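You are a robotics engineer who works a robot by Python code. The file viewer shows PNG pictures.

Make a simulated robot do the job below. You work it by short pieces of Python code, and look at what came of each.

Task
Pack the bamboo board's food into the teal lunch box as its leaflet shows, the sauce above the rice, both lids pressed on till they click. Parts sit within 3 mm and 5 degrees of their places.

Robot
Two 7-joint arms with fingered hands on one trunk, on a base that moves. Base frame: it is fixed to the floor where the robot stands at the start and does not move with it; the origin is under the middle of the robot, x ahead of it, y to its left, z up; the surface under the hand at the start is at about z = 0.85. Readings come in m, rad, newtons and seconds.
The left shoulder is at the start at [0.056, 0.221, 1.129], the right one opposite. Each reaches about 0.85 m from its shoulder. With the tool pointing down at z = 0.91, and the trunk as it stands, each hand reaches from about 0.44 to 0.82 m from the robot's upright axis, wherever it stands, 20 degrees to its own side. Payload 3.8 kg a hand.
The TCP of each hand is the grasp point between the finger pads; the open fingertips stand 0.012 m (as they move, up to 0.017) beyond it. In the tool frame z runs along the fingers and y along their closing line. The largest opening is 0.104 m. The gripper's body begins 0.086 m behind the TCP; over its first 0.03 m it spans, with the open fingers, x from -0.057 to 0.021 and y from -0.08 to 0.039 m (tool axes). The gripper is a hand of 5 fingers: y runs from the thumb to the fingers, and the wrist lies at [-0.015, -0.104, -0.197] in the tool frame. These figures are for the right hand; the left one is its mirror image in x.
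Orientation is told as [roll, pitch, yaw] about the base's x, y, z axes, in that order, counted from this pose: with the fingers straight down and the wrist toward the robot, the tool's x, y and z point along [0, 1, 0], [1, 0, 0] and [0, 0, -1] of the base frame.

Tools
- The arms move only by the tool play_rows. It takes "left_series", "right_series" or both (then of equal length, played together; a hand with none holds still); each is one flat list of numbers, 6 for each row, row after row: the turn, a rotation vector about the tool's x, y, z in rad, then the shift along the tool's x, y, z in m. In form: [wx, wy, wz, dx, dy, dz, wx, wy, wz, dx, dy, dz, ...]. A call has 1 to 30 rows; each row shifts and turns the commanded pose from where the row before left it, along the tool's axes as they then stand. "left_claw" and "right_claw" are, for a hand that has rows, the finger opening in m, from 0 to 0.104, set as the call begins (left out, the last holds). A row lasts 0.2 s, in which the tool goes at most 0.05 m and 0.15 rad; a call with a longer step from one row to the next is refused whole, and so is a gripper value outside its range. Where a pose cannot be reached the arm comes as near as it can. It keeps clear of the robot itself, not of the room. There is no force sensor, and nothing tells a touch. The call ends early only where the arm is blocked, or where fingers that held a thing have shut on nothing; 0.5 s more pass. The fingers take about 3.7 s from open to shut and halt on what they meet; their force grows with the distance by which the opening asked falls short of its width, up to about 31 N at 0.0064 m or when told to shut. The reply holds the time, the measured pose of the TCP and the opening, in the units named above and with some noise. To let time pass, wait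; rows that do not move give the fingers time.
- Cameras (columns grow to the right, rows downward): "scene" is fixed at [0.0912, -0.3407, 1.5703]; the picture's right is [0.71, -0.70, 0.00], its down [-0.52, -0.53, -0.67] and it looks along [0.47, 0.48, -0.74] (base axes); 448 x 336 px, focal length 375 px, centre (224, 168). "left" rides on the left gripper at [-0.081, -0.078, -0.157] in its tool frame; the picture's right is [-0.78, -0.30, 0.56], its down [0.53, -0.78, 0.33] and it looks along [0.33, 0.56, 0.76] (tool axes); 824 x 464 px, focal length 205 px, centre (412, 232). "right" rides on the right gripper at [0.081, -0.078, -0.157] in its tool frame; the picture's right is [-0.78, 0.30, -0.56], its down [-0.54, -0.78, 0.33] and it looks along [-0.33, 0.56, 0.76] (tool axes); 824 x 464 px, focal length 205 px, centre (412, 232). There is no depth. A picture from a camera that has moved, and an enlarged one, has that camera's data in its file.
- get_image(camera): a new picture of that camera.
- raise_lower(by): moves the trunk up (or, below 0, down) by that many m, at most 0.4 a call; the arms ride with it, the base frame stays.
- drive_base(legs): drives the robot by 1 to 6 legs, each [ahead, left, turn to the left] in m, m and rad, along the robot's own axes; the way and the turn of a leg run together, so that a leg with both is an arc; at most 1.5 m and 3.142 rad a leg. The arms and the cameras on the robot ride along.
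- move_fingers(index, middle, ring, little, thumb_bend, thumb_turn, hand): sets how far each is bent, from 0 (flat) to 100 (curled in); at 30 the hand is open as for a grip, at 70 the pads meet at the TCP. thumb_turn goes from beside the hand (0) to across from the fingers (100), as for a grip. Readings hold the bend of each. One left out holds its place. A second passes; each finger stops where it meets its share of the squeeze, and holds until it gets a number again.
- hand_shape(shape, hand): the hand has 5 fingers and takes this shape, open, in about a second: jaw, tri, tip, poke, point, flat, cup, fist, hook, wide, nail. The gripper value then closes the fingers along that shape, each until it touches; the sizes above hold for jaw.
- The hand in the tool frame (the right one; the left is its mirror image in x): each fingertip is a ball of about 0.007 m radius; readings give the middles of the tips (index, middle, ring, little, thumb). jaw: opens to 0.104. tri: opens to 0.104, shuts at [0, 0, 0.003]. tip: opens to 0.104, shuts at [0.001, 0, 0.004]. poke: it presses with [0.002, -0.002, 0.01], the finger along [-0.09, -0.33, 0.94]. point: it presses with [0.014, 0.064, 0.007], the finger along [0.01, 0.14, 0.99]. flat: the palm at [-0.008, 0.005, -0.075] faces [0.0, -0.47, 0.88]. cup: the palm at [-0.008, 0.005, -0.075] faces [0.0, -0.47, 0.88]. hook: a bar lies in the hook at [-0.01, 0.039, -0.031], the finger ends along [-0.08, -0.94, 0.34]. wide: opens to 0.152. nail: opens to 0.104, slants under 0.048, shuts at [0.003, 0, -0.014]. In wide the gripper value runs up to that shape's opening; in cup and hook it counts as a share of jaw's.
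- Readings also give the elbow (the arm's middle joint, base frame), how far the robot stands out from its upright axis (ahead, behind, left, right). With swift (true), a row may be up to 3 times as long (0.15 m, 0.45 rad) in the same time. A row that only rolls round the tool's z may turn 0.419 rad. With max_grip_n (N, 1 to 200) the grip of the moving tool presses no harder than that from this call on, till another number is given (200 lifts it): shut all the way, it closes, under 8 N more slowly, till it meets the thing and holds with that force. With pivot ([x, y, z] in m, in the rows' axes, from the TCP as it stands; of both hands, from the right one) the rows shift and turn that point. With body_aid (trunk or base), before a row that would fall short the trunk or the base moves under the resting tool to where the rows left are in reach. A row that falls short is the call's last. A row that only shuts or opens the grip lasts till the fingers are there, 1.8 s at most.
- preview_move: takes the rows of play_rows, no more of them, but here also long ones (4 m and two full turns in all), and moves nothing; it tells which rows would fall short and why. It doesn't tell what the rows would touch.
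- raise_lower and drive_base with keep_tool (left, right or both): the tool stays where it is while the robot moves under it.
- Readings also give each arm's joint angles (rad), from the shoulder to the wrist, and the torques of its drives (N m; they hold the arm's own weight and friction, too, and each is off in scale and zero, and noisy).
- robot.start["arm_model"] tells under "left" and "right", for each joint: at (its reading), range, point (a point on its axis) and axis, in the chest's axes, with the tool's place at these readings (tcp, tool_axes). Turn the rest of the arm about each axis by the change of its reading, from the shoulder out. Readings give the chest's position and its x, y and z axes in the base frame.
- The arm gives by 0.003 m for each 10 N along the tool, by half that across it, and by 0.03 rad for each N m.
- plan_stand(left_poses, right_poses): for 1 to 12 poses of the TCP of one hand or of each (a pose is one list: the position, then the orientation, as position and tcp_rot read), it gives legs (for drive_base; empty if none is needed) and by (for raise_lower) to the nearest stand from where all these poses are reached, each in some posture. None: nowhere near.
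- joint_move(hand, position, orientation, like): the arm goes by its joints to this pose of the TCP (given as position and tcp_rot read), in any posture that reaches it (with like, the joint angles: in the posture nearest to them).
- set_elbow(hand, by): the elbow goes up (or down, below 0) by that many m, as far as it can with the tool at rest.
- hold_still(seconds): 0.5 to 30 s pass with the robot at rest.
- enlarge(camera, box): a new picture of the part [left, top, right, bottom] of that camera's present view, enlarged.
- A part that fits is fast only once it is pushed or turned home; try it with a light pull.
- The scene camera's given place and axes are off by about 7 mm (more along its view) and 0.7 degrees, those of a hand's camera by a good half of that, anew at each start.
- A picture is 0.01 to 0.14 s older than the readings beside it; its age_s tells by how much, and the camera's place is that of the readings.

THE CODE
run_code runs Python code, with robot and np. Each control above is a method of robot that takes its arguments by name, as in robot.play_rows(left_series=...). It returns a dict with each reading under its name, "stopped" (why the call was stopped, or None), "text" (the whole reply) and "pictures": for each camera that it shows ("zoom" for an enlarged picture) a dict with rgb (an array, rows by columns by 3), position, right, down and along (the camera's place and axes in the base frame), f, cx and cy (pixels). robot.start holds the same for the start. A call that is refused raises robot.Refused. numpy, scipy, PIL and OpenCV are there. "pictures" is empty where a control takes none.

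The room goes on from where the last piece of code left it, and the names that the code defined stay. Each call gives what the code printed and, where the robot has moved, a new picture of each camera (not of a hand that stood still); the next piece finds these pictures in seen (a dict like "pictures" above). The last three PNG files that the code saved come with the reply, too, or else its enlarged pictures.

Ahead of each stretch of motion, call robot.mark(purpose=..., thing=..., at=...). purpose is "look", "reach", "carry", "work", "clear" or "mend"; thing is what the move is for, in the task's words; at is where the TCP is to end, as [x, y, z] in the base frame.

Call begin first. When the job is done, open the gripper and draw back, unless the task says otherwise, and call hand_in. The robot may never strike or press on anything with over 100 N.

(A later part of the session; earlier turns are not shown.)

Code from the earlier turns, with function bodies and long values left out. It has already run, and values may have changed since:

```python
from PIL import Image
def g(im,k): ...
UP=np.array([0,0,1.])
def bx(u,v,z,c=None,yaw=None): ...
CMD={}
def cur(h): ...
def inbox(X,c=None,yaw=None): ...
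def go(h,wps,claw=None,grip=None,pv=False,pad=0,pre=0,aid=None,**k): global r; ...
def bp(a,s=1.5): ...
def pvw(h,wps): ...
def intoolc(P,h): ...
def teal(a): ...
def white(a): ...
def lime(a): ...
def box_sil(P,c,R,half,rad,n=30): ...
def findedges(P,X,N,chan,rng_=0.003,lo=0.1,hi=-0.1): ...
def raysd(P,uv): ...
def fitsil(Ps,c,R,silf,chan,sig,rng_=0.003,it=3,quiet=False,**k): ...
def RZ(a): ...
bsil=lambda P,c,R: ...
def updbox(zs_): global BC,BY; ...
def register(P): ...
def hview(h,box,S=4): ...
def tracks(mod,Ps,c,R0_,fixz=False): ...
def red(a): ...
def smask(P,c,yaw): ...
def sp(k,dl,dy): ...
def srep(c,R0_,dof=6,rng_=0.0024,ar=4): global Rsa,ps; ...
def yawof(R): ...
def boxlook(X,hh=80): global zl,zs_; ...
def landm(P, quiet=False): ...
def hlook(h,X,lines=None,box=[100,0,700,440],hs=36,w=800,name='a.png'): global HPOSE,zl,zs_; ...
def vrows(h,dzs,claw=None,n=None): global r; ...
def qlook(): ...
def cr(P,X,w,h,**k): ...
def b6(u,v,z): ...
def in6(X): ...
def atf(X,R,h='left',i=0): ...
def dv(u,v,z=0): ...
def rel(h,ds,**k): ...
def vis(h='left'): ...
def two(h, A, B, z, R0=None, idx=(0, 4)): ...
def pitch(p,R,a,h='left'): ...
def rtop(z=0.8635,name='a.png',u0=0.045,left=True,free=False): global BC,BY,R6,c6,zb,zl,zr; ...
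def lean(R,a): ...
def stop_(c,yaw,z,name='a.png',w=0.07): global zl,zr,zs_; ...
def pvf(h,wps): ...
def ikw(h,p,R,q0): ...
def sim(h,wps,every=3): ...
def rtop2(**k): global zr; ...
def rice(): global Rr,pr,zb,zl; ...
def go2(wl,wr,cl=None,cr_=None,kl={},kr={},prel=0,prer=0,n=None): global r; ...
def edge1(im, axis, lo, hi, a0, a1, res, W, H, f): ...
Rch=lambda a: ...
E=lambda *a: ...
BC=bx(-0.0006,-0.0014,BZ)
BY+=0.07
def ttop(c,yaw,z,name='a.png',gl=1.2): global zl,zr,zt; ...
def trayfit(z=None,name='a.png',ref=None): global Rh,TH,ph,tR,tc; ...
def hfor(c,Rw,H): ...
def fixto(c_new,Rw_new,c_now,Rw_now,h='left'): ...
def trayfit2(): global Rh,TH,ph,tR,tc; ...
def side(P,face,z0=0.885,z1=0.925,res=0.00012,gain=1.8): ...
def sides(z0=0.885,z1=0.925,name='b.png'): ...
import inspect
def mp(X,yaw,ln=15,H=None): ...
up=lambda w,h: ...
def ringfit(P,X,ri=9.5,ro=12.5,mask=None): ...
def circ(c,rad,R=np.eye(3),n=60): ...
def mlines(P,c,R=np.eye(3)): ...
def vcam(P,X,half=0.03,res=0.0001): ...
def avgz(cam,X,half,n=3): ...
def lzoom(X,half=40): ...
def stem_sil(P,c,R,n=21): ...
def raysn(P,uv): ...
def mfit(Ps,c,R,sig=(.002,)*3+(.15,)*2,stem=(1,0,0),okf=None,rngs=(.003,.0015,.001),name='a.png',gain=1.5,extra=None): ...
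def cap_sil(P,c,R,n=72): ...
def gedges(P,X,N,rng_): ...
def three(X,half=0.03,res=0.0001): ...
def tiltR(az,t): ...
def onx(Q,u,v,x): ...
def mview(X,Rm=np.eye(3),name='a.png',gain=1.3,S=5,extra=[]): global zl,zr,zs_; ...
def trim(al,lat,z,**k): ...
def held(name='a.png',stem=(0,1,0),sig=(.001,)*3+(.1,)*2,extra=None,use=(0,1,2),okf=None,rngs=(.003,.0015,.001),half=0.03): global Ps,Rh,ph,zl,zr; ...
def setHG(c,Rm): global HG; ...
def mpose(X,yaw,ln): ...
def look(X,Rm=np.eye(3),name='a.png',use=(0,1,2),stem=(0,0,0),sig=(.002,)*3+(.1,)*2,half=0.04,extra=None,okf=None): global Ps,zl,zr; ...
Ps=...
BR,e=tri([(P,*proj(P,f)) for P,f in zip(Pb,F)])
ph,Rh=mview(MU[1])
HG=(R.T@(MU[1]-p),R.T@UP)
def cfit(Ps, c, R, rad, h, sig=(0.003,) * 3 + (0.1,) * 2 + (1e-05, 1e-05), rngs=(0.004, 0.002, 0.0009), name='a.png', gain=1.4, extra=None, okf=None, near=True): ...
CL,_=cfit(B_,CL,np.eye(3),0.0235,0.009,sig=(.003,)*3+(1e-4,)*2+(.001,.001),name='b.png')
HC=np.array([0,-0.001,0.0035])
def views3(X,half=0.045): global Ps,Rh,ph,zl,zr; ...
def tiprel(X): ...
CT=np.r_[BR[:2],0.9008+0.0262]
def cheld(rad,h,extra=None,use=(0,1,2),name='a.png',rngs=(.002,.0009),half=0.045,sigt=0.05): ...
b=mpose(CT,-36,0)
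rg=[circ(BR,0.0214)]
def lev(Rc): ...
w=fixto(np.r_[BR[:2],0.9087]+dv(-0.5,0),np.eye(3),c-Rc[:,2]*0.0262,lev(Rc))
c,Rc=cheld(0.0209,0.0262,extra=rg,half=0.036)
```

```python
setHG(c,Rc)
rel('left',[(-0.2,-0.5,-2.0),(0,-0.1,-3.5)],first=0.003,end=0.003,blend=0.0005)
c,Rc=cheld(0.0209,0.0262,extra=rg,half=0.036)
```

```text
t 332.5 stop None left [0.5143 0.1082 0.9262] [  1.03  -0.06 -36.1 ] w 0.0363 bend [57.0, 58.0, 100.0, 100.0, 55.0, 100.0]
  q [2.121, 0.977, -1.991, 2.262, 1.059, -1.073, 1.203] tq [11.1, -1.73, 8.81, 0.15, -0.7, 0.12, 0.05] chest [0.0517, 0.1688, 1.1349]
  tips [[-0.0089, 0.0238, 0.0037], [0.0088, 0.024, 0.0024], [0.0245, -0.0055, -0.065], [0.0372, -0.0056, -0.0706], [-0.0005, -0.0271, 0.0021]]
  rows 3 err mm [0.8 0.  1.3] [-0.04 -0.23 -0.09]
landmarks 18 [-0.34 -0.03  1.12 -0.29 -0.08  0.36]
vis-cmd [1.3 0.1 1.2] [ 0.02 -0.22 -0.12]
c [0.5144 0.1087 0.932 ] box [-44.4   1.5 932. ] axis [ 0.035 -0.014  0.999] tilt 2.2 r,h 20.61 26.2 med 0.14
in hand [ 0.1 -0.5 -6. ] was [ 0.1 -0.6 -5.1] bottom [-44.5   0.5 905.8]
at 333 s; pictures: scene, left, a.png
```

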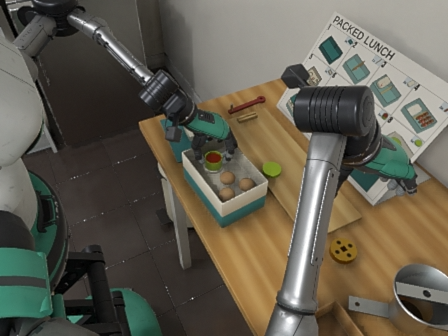

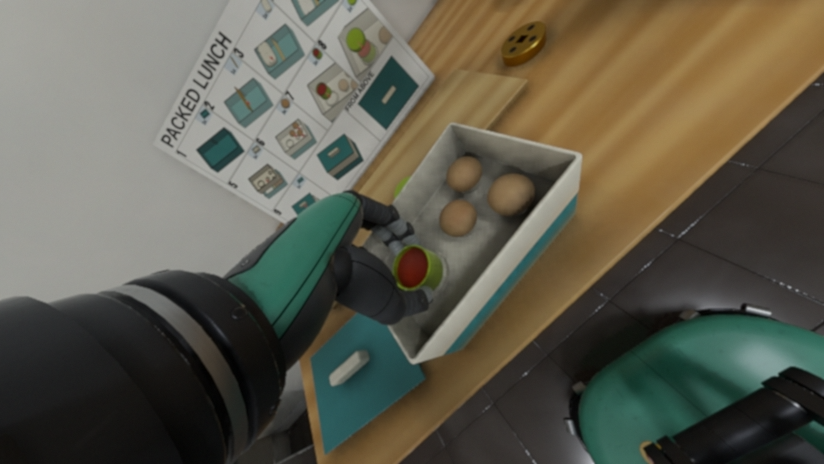

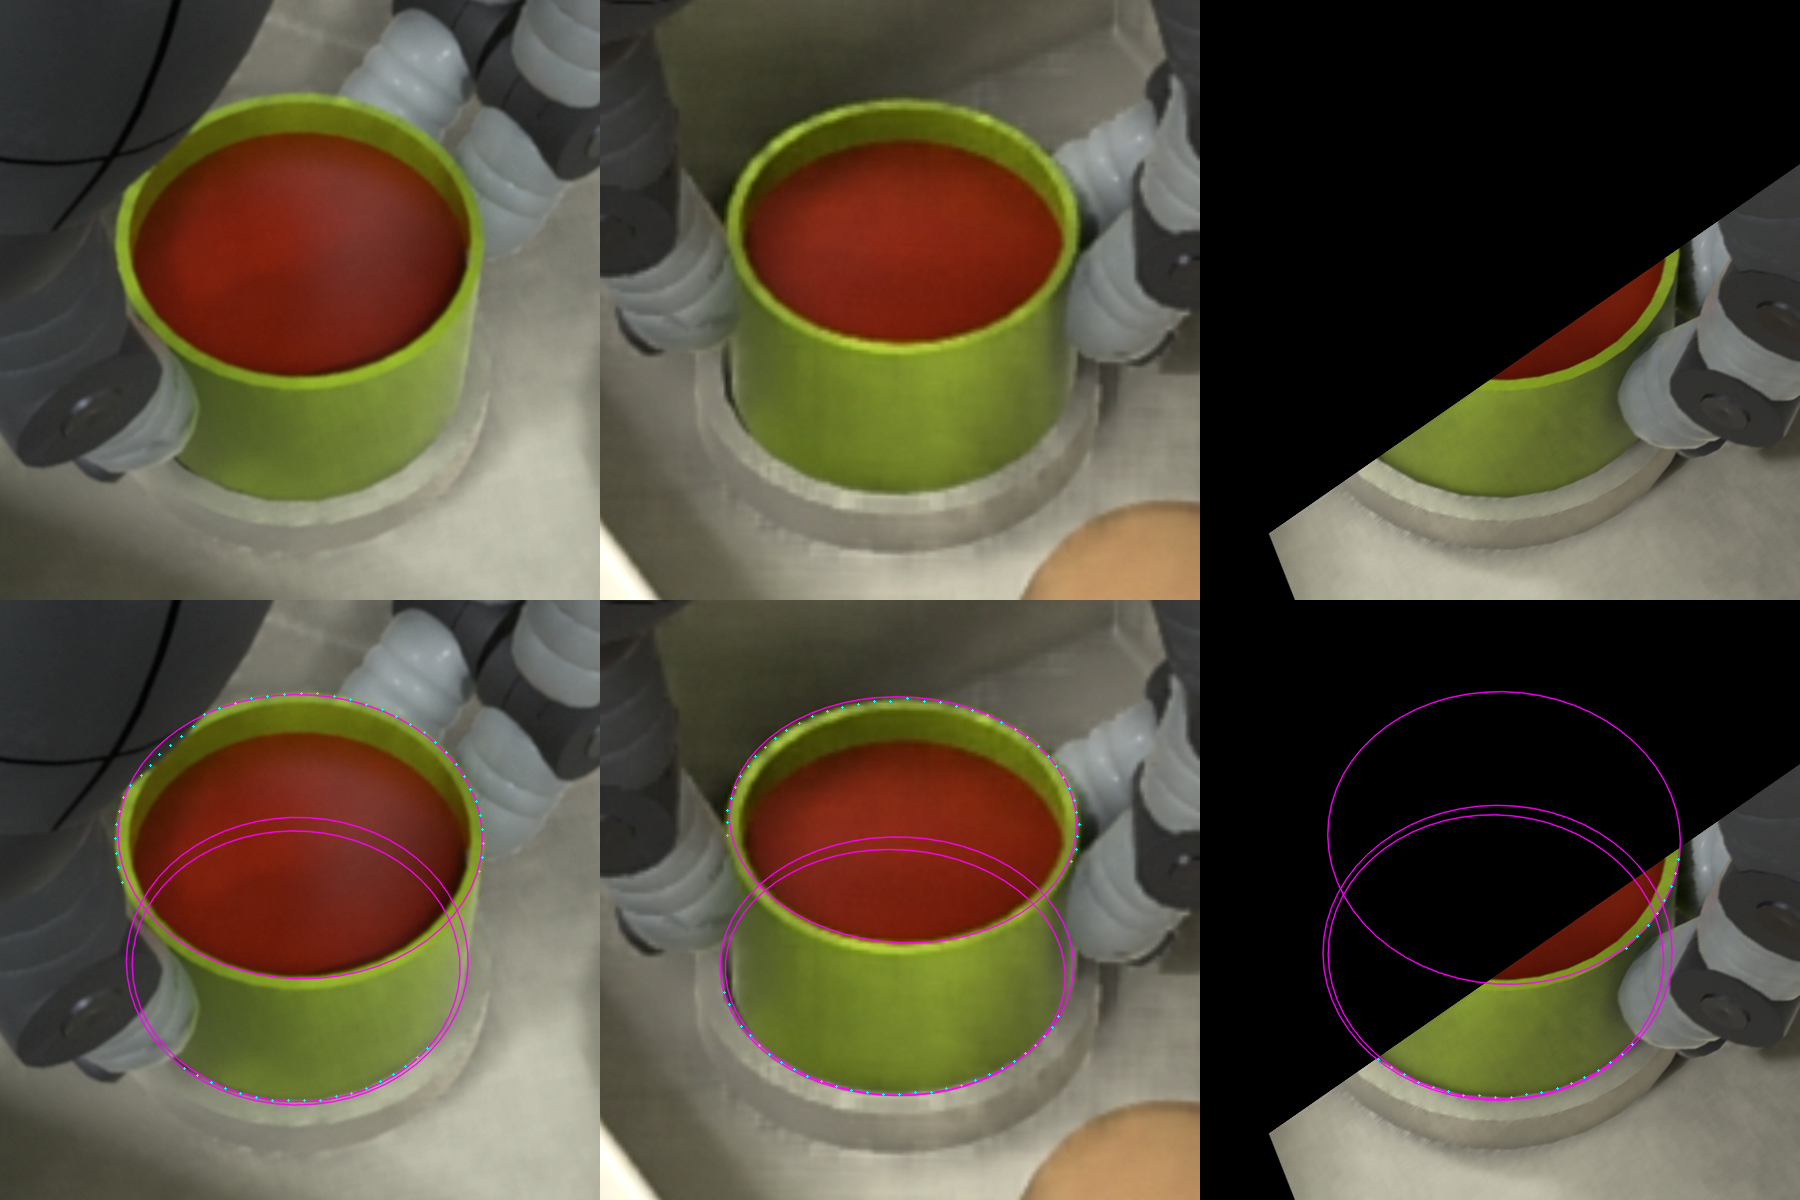

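```python
rel('left',[(-0.5,-0.6,-2.0),(0,0,-1.8)],first=0.003,end=0.003,blend=0.0005)
SRC=inspect.getsource(cfit).replace('near=True):','near=True,bot=True):').replace("if okf: ok&=okf(j,uv)","if okf: ok&=okf(j,uv)\n            if not bot: ok&=k<0.5").replace("(col[:,2]<col[:,1]*0.62)","(col[:,2]<col[:,1]*0.7)");exec(SRC)
p,R=cur('left');views3(p+R@HG[0]-UP*0.01,0.036)
c,Rc=cfit(Ps,ph+Rh@HG[0],np.eye(3),0.0209,0.0262,sig=(.0015,)*3+(.03,)*2+(1e-6,1e-6),rngs=(.0009,.0007),extra=rg,bot=False);print((Rh.T@(c-ph)*1000).round(1))
```

```text
t 333.2 stop None left [0.5147 0.1097 0.9226] [  1.03  -0.17 -36.1 ] w 0.0363 bend [57.0, 58.0, 100.0, 100.0, 55.0, 100.0]
  q [2.114, 0.979, -1.995, 2.264, 1.045, -1.07, 1.206] tq [10.53, -1.95, 7.98, 0.16, -0.63, 0.07, 0.02] chest [0.0516, 0.1689, 1.135]
  tips [[-0.0089, 0.0238, 0.0037], [0.0088, 0.024, 0.0024], [0.0245, -0.0055, -0.065], [0.0372, -0.0056, -0.0706], [-0.0005, -0.0271, 0.0021]]
  rows 2 err mm [1.5 0.5 1.7] [-0.07 -0.29 -0.08]
landmarks 18 [ 0.35 -0.    1.6  -0.01 -0.4   0.22]
vis-cmd [1.8 0.1 1.7] [-0.03 -0.31 -0.17]
c [0.5144 0.1094 0.928 ] box [-45.1   1.2 928. ] axis [0.007 0.007 1.   ] tilt 0.6 r,h 20.9 26.2 med 0.1
[ 0.1 -0.6 -5.3]
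at 333 s; pictures: scene, left, a.png
```

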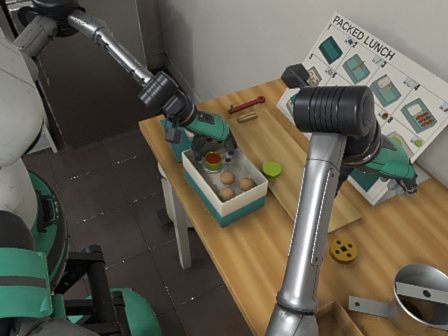

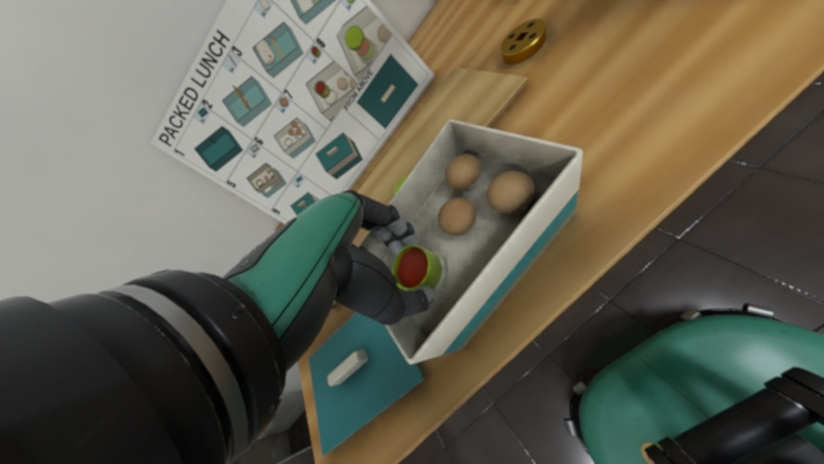

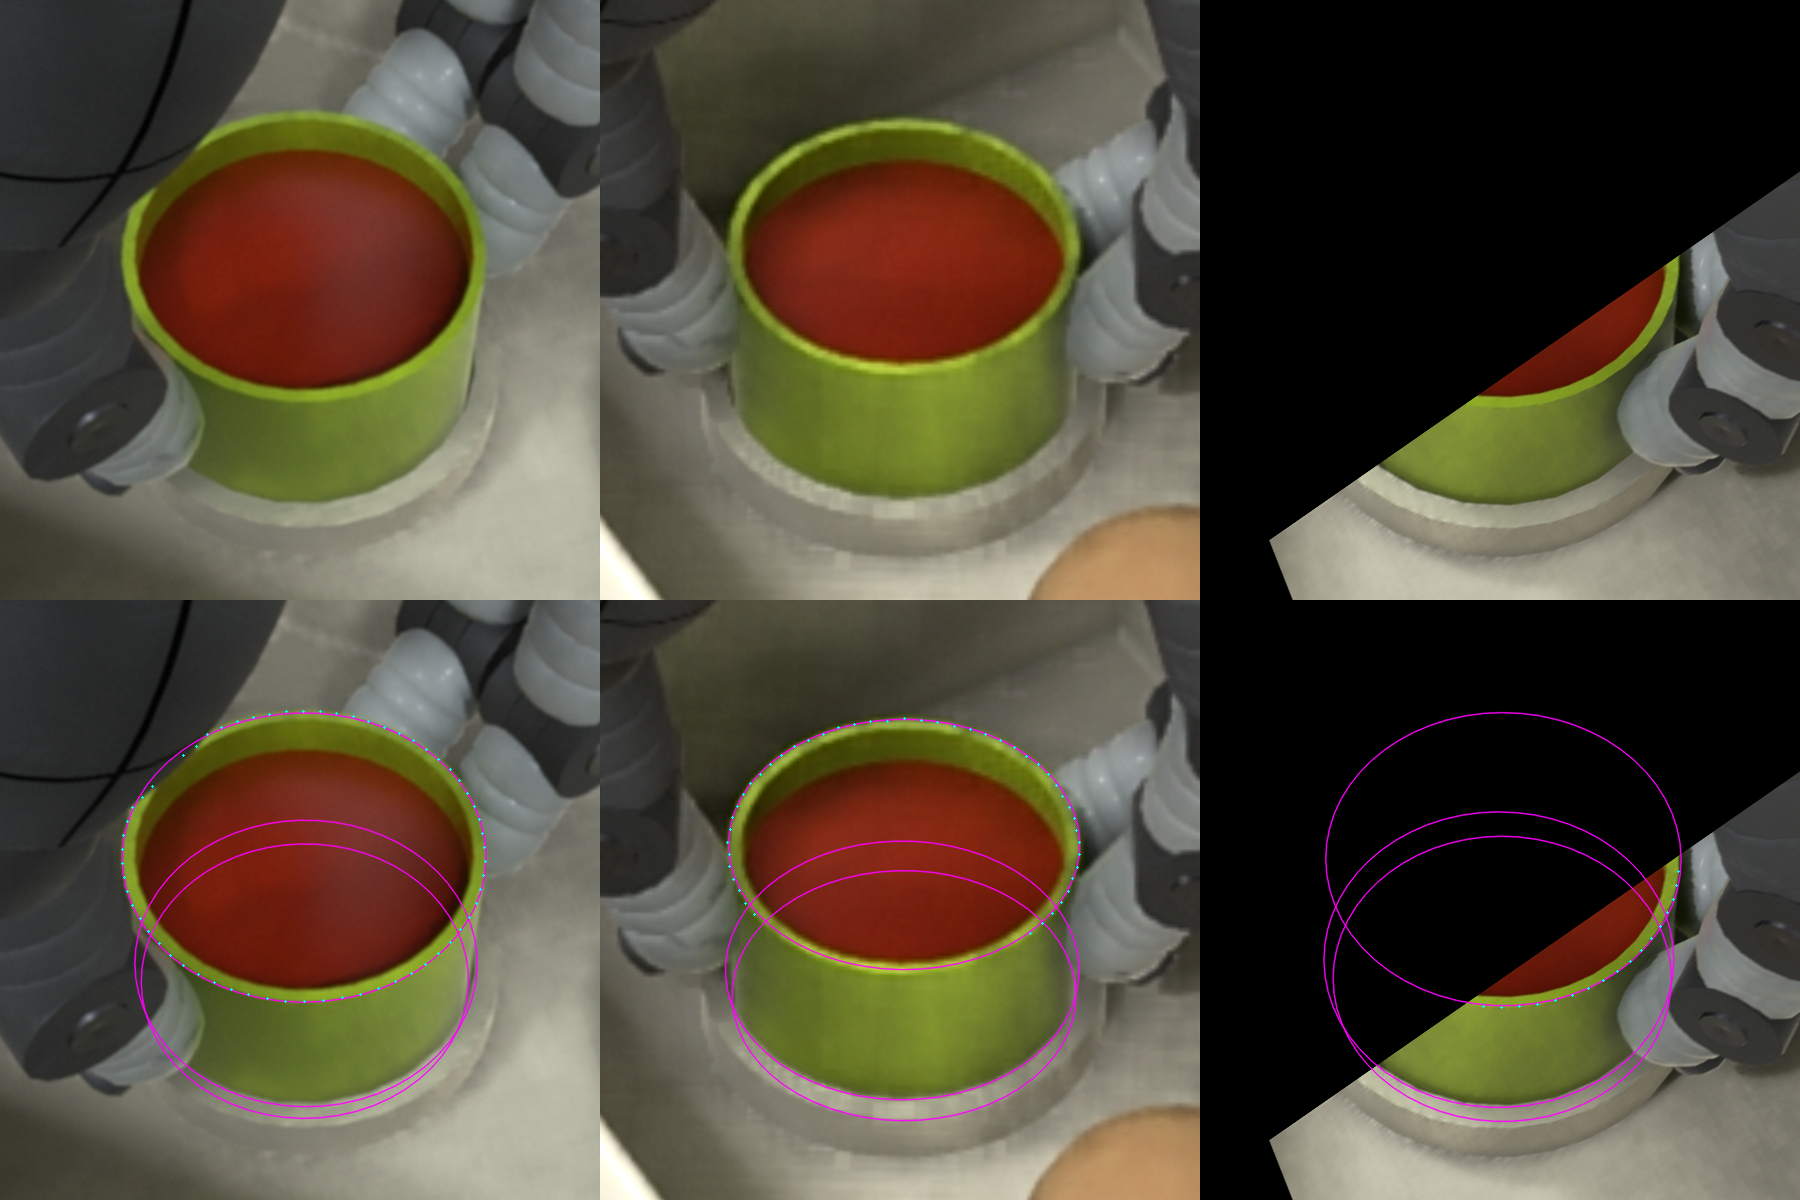

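```python
p,R=CMD['left'];tgt=p+UP*0.045
robot.mark(purpose="clear",thing="sauce cup",at=[float(x) for x in tgt])
go('left',[(tgt,R)],claw=0.054,grip=10,pre=4,first=0.008,end=0.015)
views3(CT-UP*0.01,0.036)
CT,Rc=cfit(Ps,CT,np.eye(3),0.0209,0.0262,sig=(.0015,)*3+(.03,)*2+(1e-6,1e-6),rngs=(.0009,.0007),extra=rg,bot=False)
Image.fromarray(np.hstack([g(P['rgb'],1.3) for P in three(CL,0.06,0.0002)[1:]])).save('b.png')
```

```text
t 336.3 stop None left [0.5137 0.1086 0.9674] [  1.03  -0.17 -36.1 ] w 0.0541 bend [49.0, 49.0, 95.0, 96.0, 49.0, 100.0]
  q [2.197, 0.991, -1.937, 2.258, 1.19, -1.122, 1.134] tq [11.26, -1.5, 9.13, -0.69, -0.55, 0.07, -0.02] chest [0.0516, 0.1688, 1.1342]
  tips [[-0.0099, 0.0341, 0.0044], [0.0091, 0.0346, 0.0042], [0.0251, -0.0075, -0.0558], [0.035, -0.0081, -0.0629], [-0.0007, -0.0354, 0.0028]]
  rows 8 err mm [0.8 0.8 1.6] [-0.02 -0.33 -0.06]
landmarks 19 [ 0.59  0.4   1.13 -0.01 -0.11 -0.27]
vis-cmd [0.7 0.6 1.8] [-0.01 -0.33 -0.13]
c [0.5149 0.1089 0.9273] box [-44.8   1.8 927.3] axis [0.028 0.021 0.999] tilt 2.0 r,h 20.9 26.2 med 0.14
at 336 s; pictures: scene, left, a.png, b.png
```

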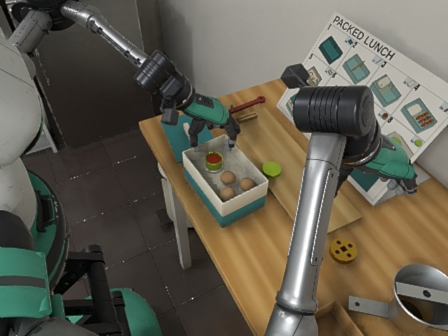

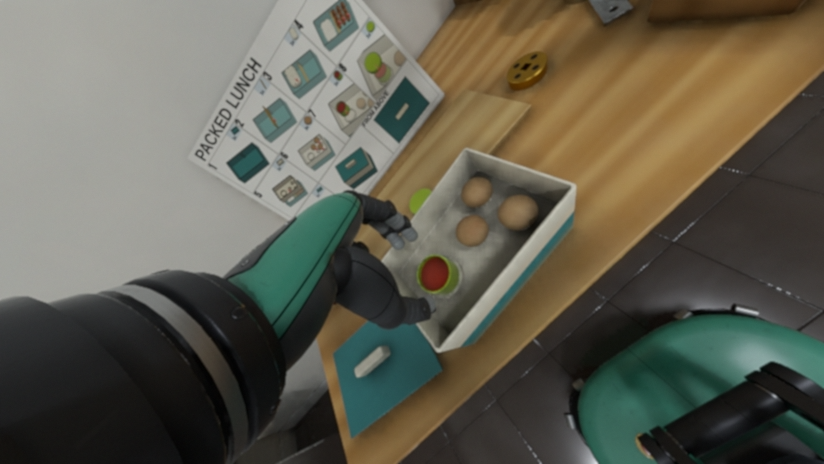

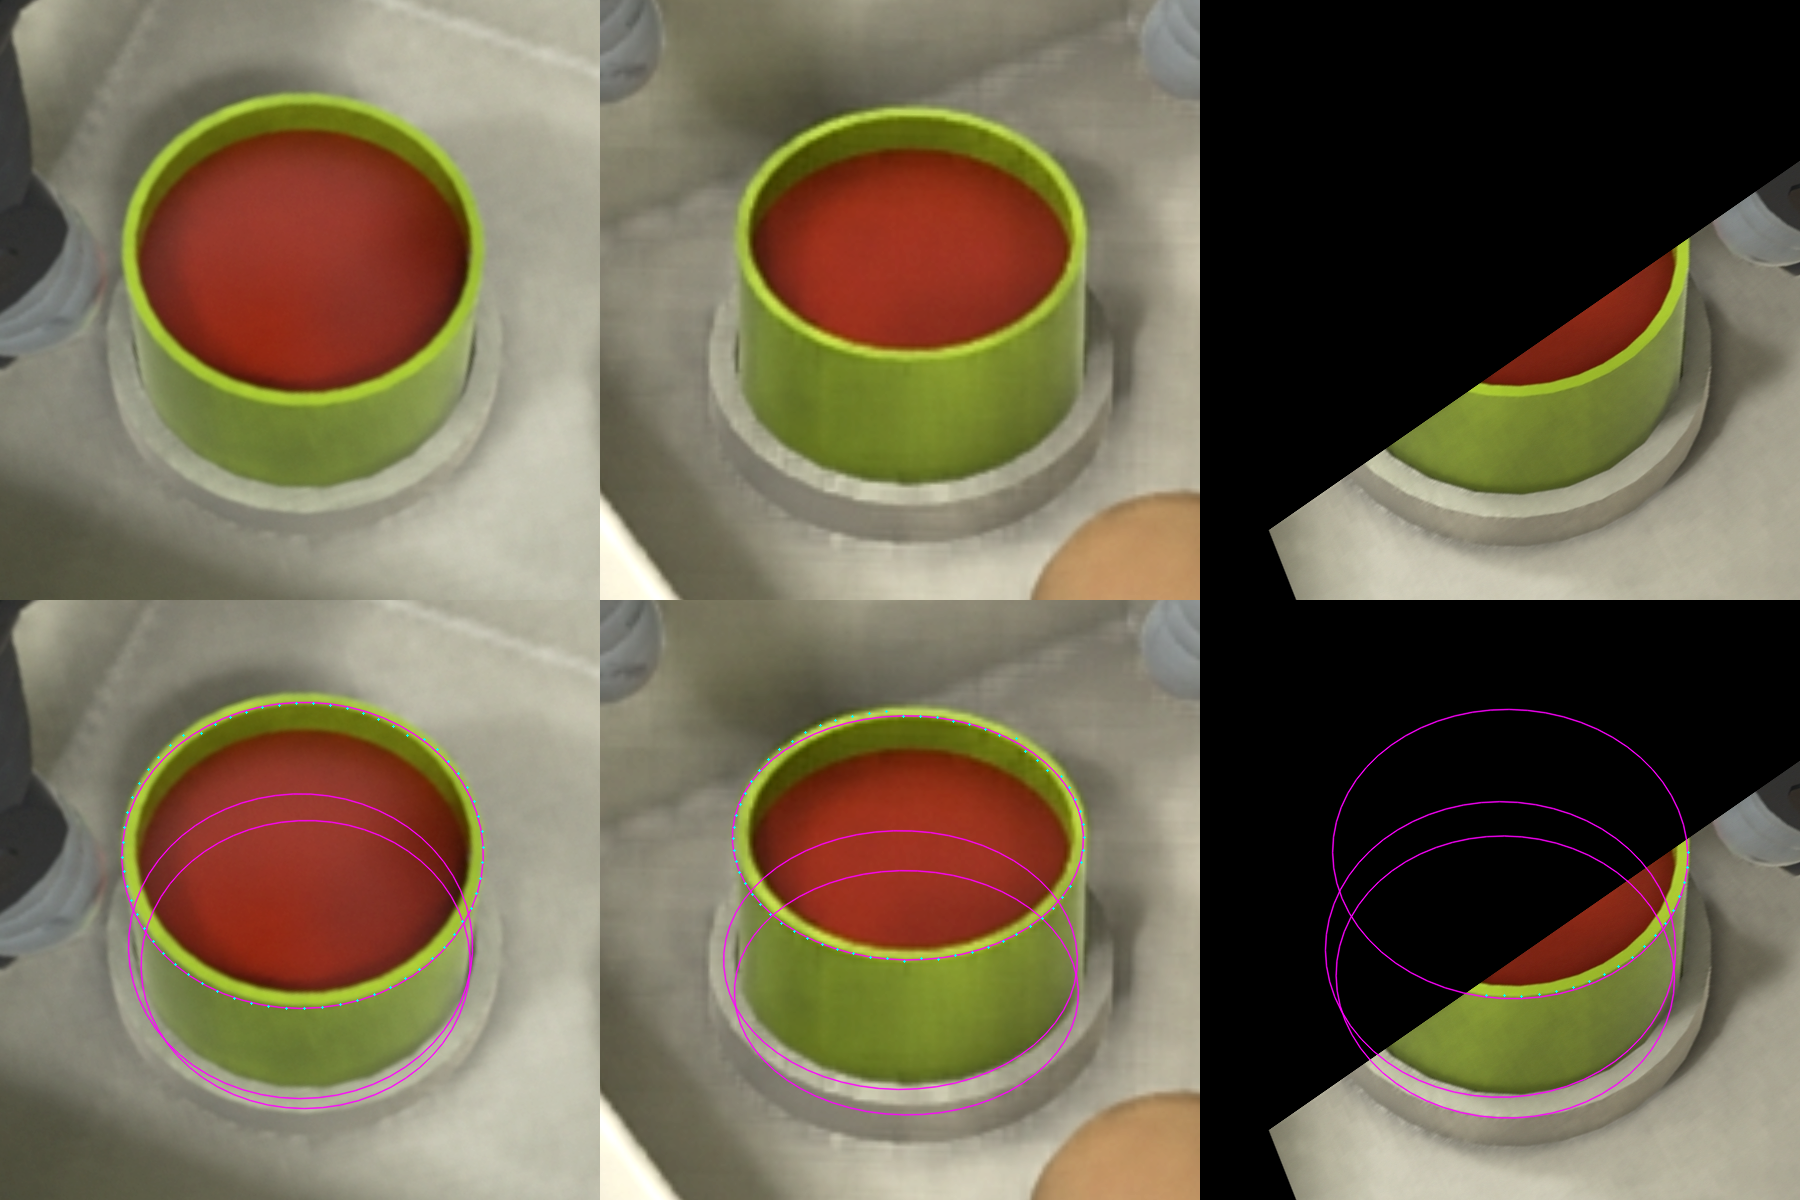

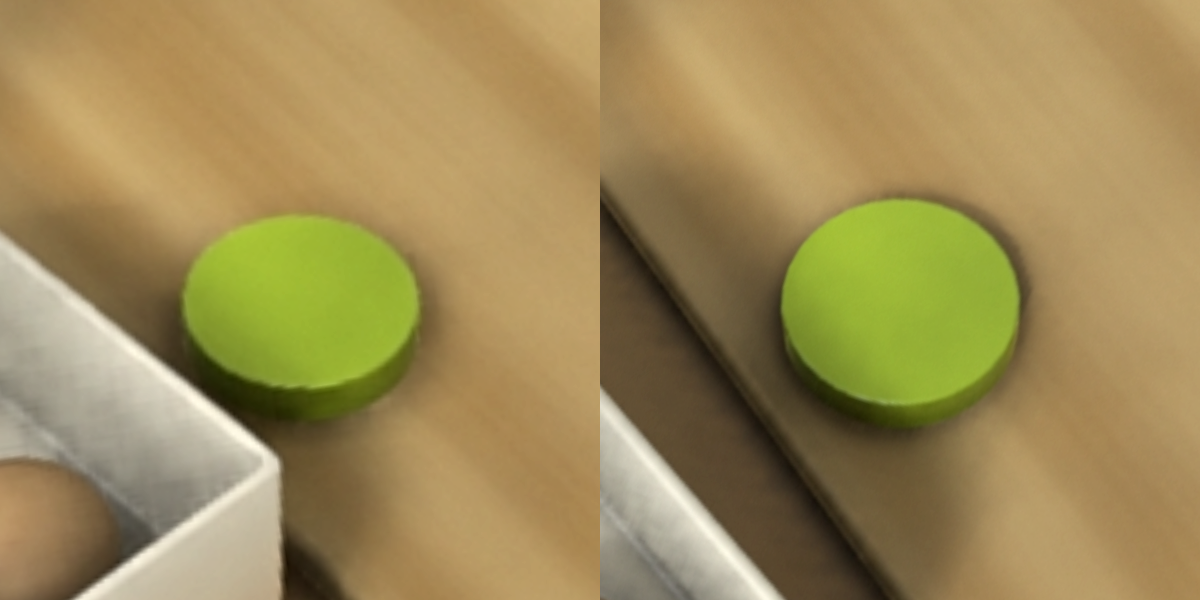

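```python
WL=0.7
exec(inspect.getsource(gedges).replace('m*0.7','m*WL'))
WL=0.1
CT,Rc=cfit(Ps[:2],CT,np.eye(3),0.0209,0.0262,sig=(.0015,)*3+(.0003,)*2+(1e-6,1e-6),rngs=(.0031,.0007),extra=rg,bot=False,name='c.png',near=False)
WL=0.7
ttop(BC,BY,0.9412);sides()
```

```text
c [0.5154 0.109  0.9276] box [-44.9   2.4 927.6] axis [-0. -0.  1.] tilt 0.0 r,h 20.9 26.2 med 0.05
at 336 s; pictures: c.png, a.png, b.png
```

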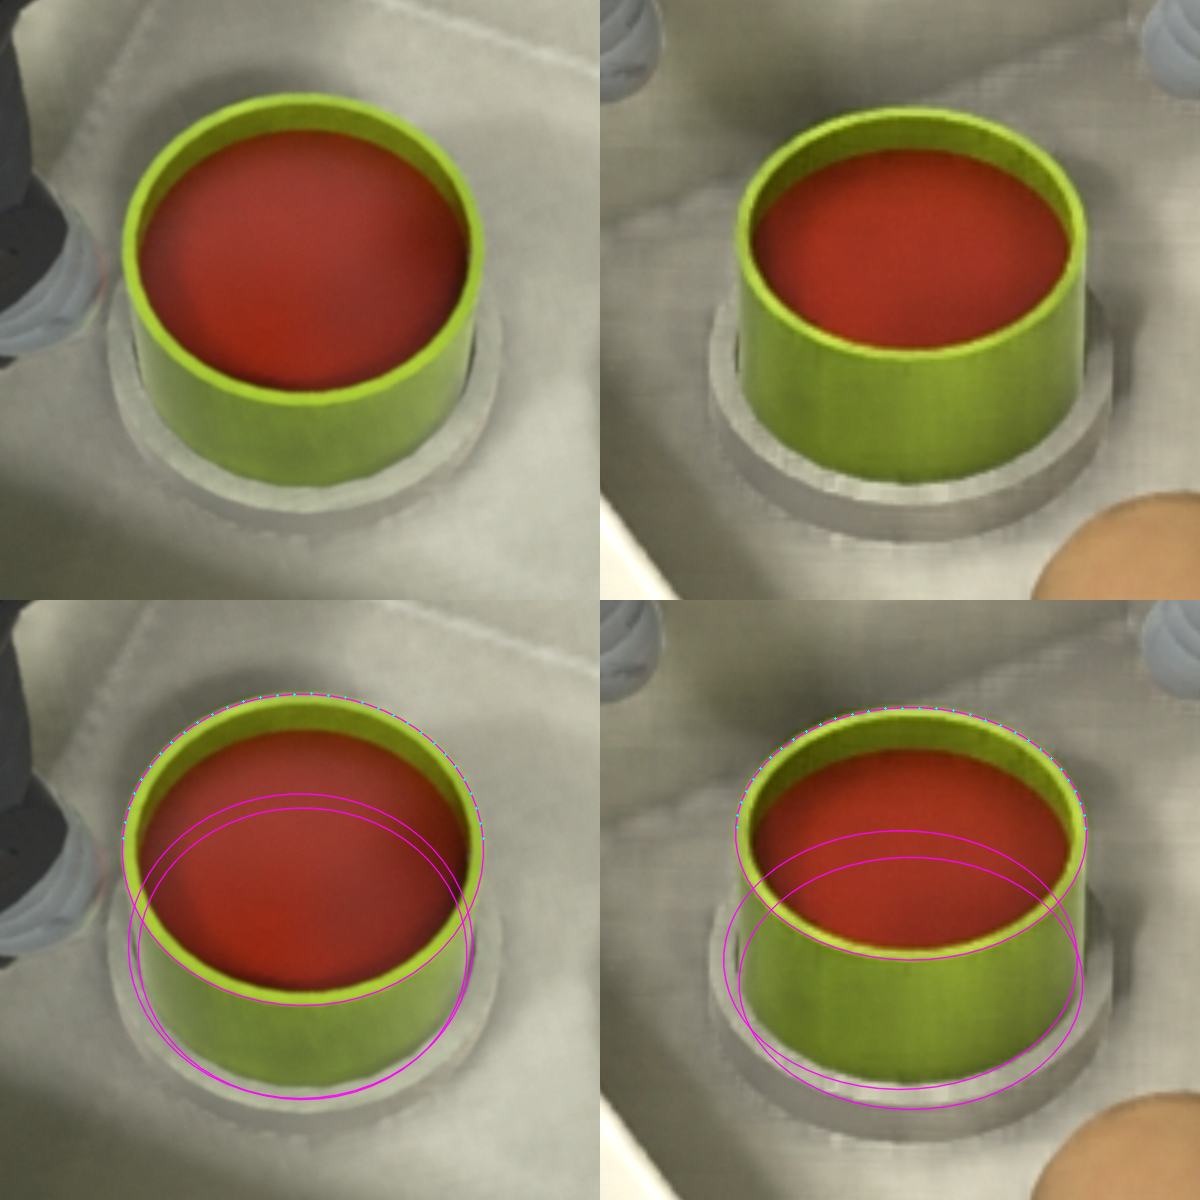

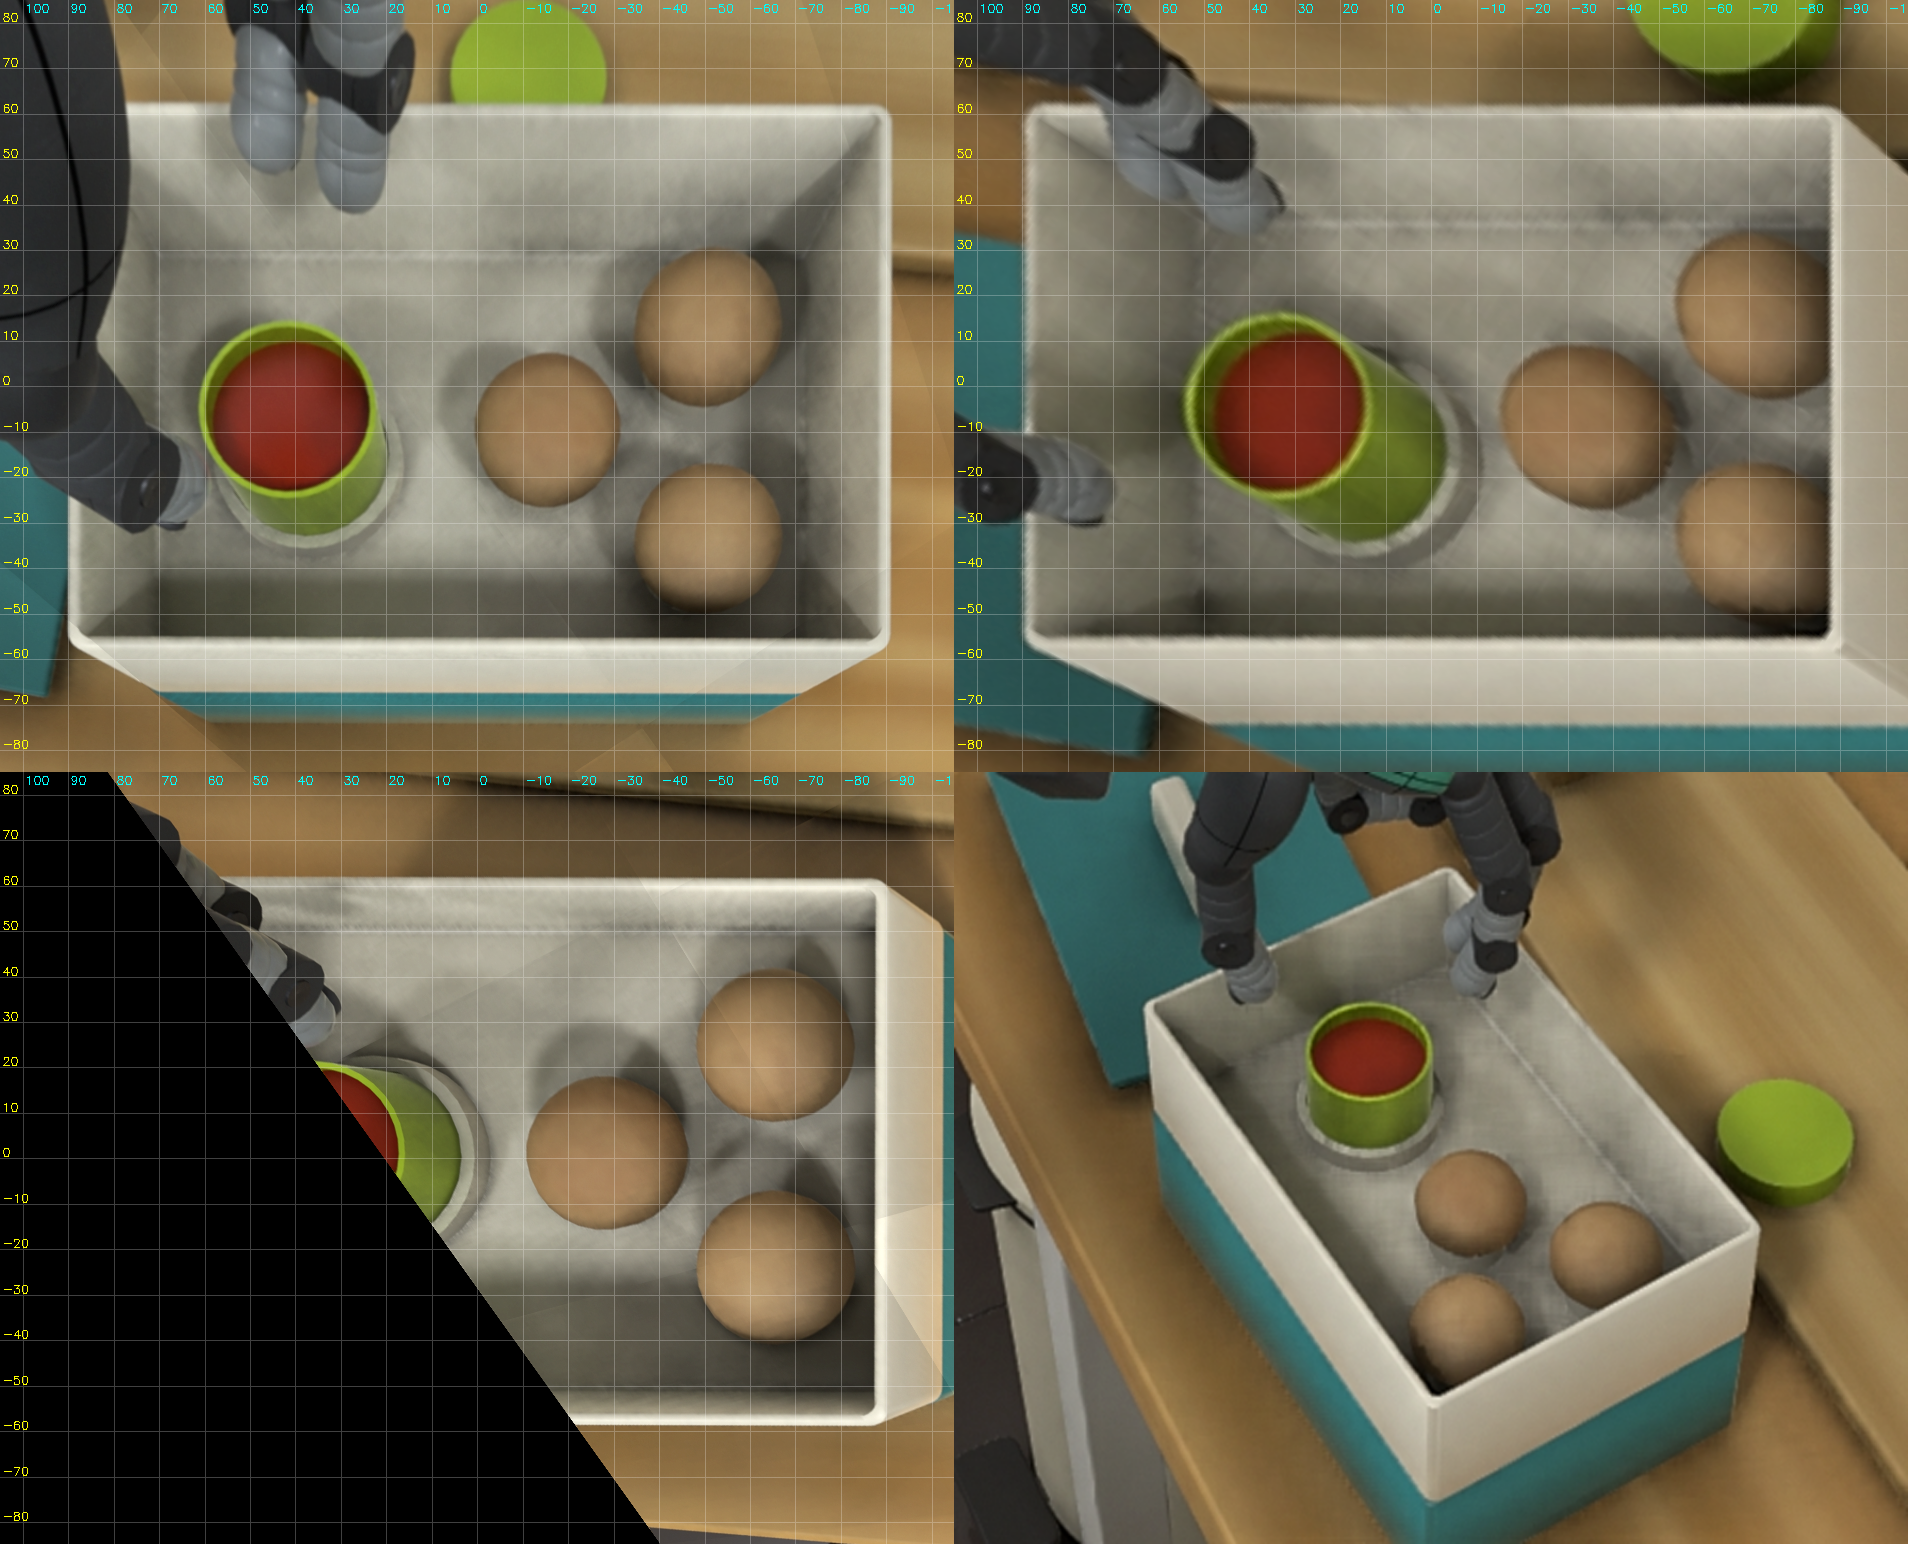

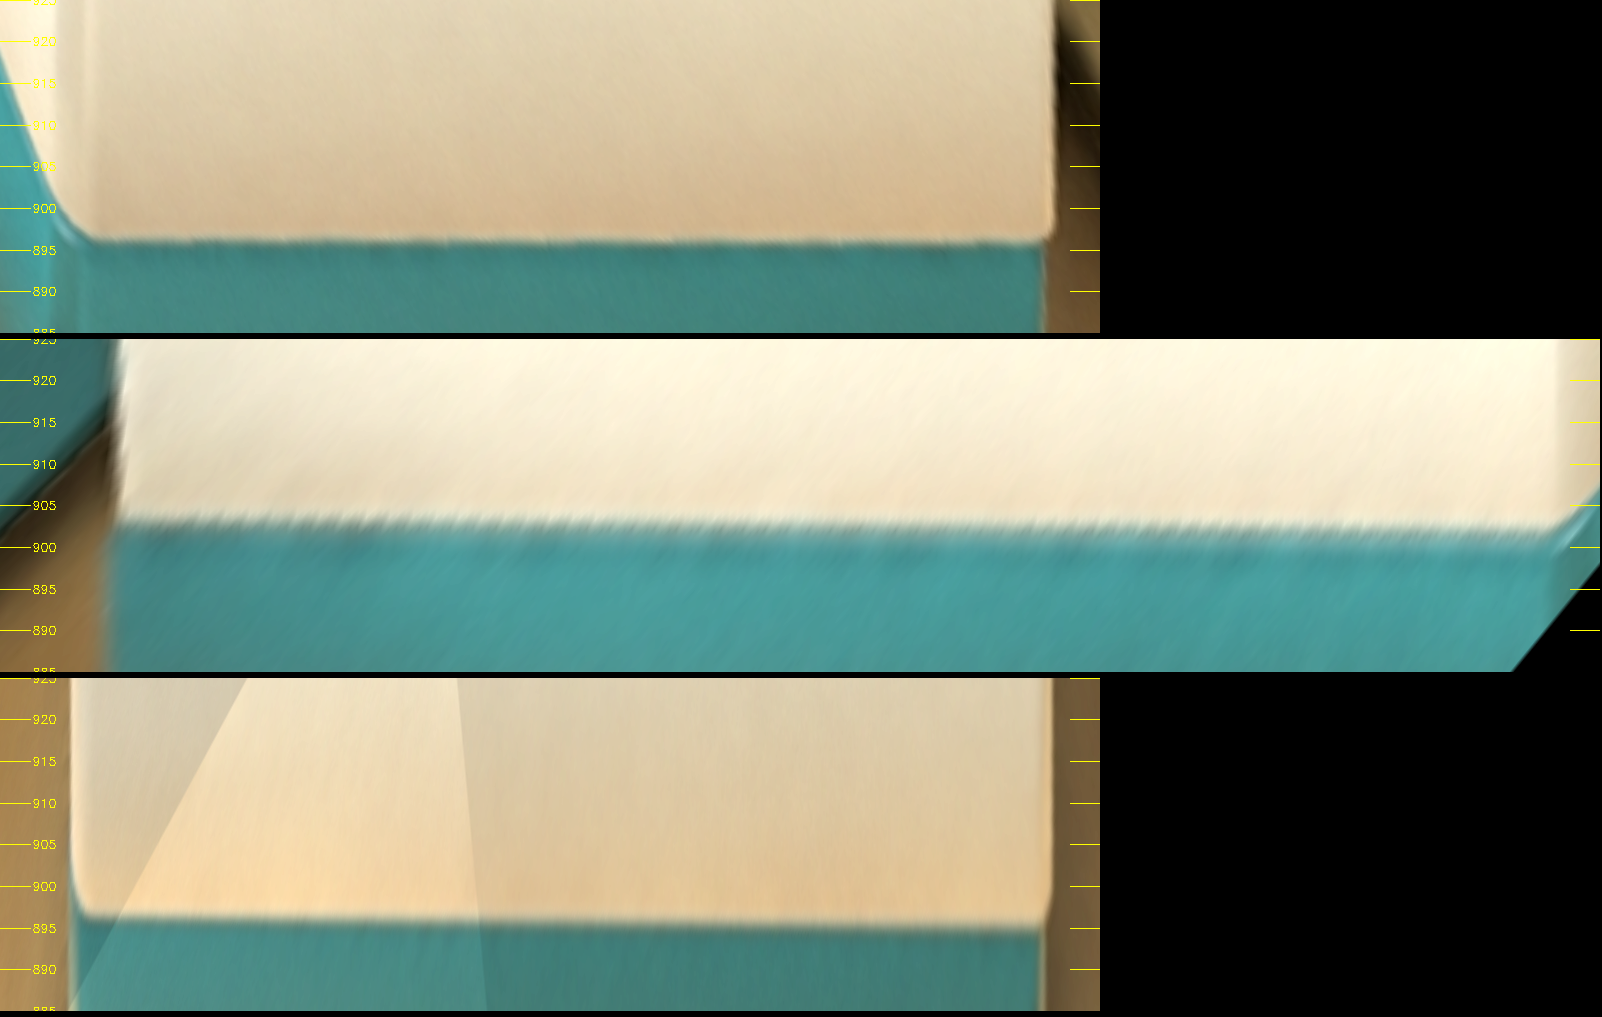

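```python
a=mp(np.r_[CL[:2],0.8688],-50,0,H=HC)
robot.mark(purpose="reach",thing="sauce cup lid",at=[float(x) for x in a[0]])
go('left',[(np.r_[a[0][:2],0.965]+dv(-4,-8),a[1]),up(a,0.012)],claw=0.058,blend=0.03,end=0.005)
views3(CL,0.05)
c,_=cfit(Ps,CL,np.eye(3),0.0236,0.0098,sig=(.002,)*3+(1e-4,)*2+(1e-6,.001),rngs=(.002,.0009));tiprel(c)
```

```text
t 338.9 stop None left [0.6297 0.0191 0.8841] [ -0.11   0.06 -50.25] w 0.0575 bend [48.0, 48.0, 95.0, 96.0, 49.0, 100.0]
  q [1.908, 0.644, -1.939, 1.595, 1.339, -0.74, 0.623] tq [15.54, -0.38, 9.62, -0.23, -0.45, 0.42, 0.1] chest [0.0519, 0.1688, 1.1343]
  tips [[-0.0088, 0.0358, 0.0039], [0.0076, 0.036, 0.0042], [0.0251, -0.0075, -0.0558], [0.035, -0.0081, -0.0629], [-0.0001, -0.037, 0.0038]]
  rows 11 err mm [-1.4  0.4  0. ] [-0.06  0.06 -0.2 ]
landmarks 14 [ 0.49 -0.18  0.9   0.34 -0.54  0.21]
vis-cmd [-1.4 -0.3 -0.1] [-0.05  0.03 -0.26]
c [0.6312 0.0197 0.8697] box [ 15.2 135.6 869.7] axis [ 0. -0.  1.] tilt 0.0 r,h 23.6 9.68 med 0.1
[array([ 36.1, -10.5,  10.7]), array([36.3,  5.9, 10.3]), array([-36.7,  -1.8,  10.7])]
at 339 s; pictures: scene, left, a.png
```

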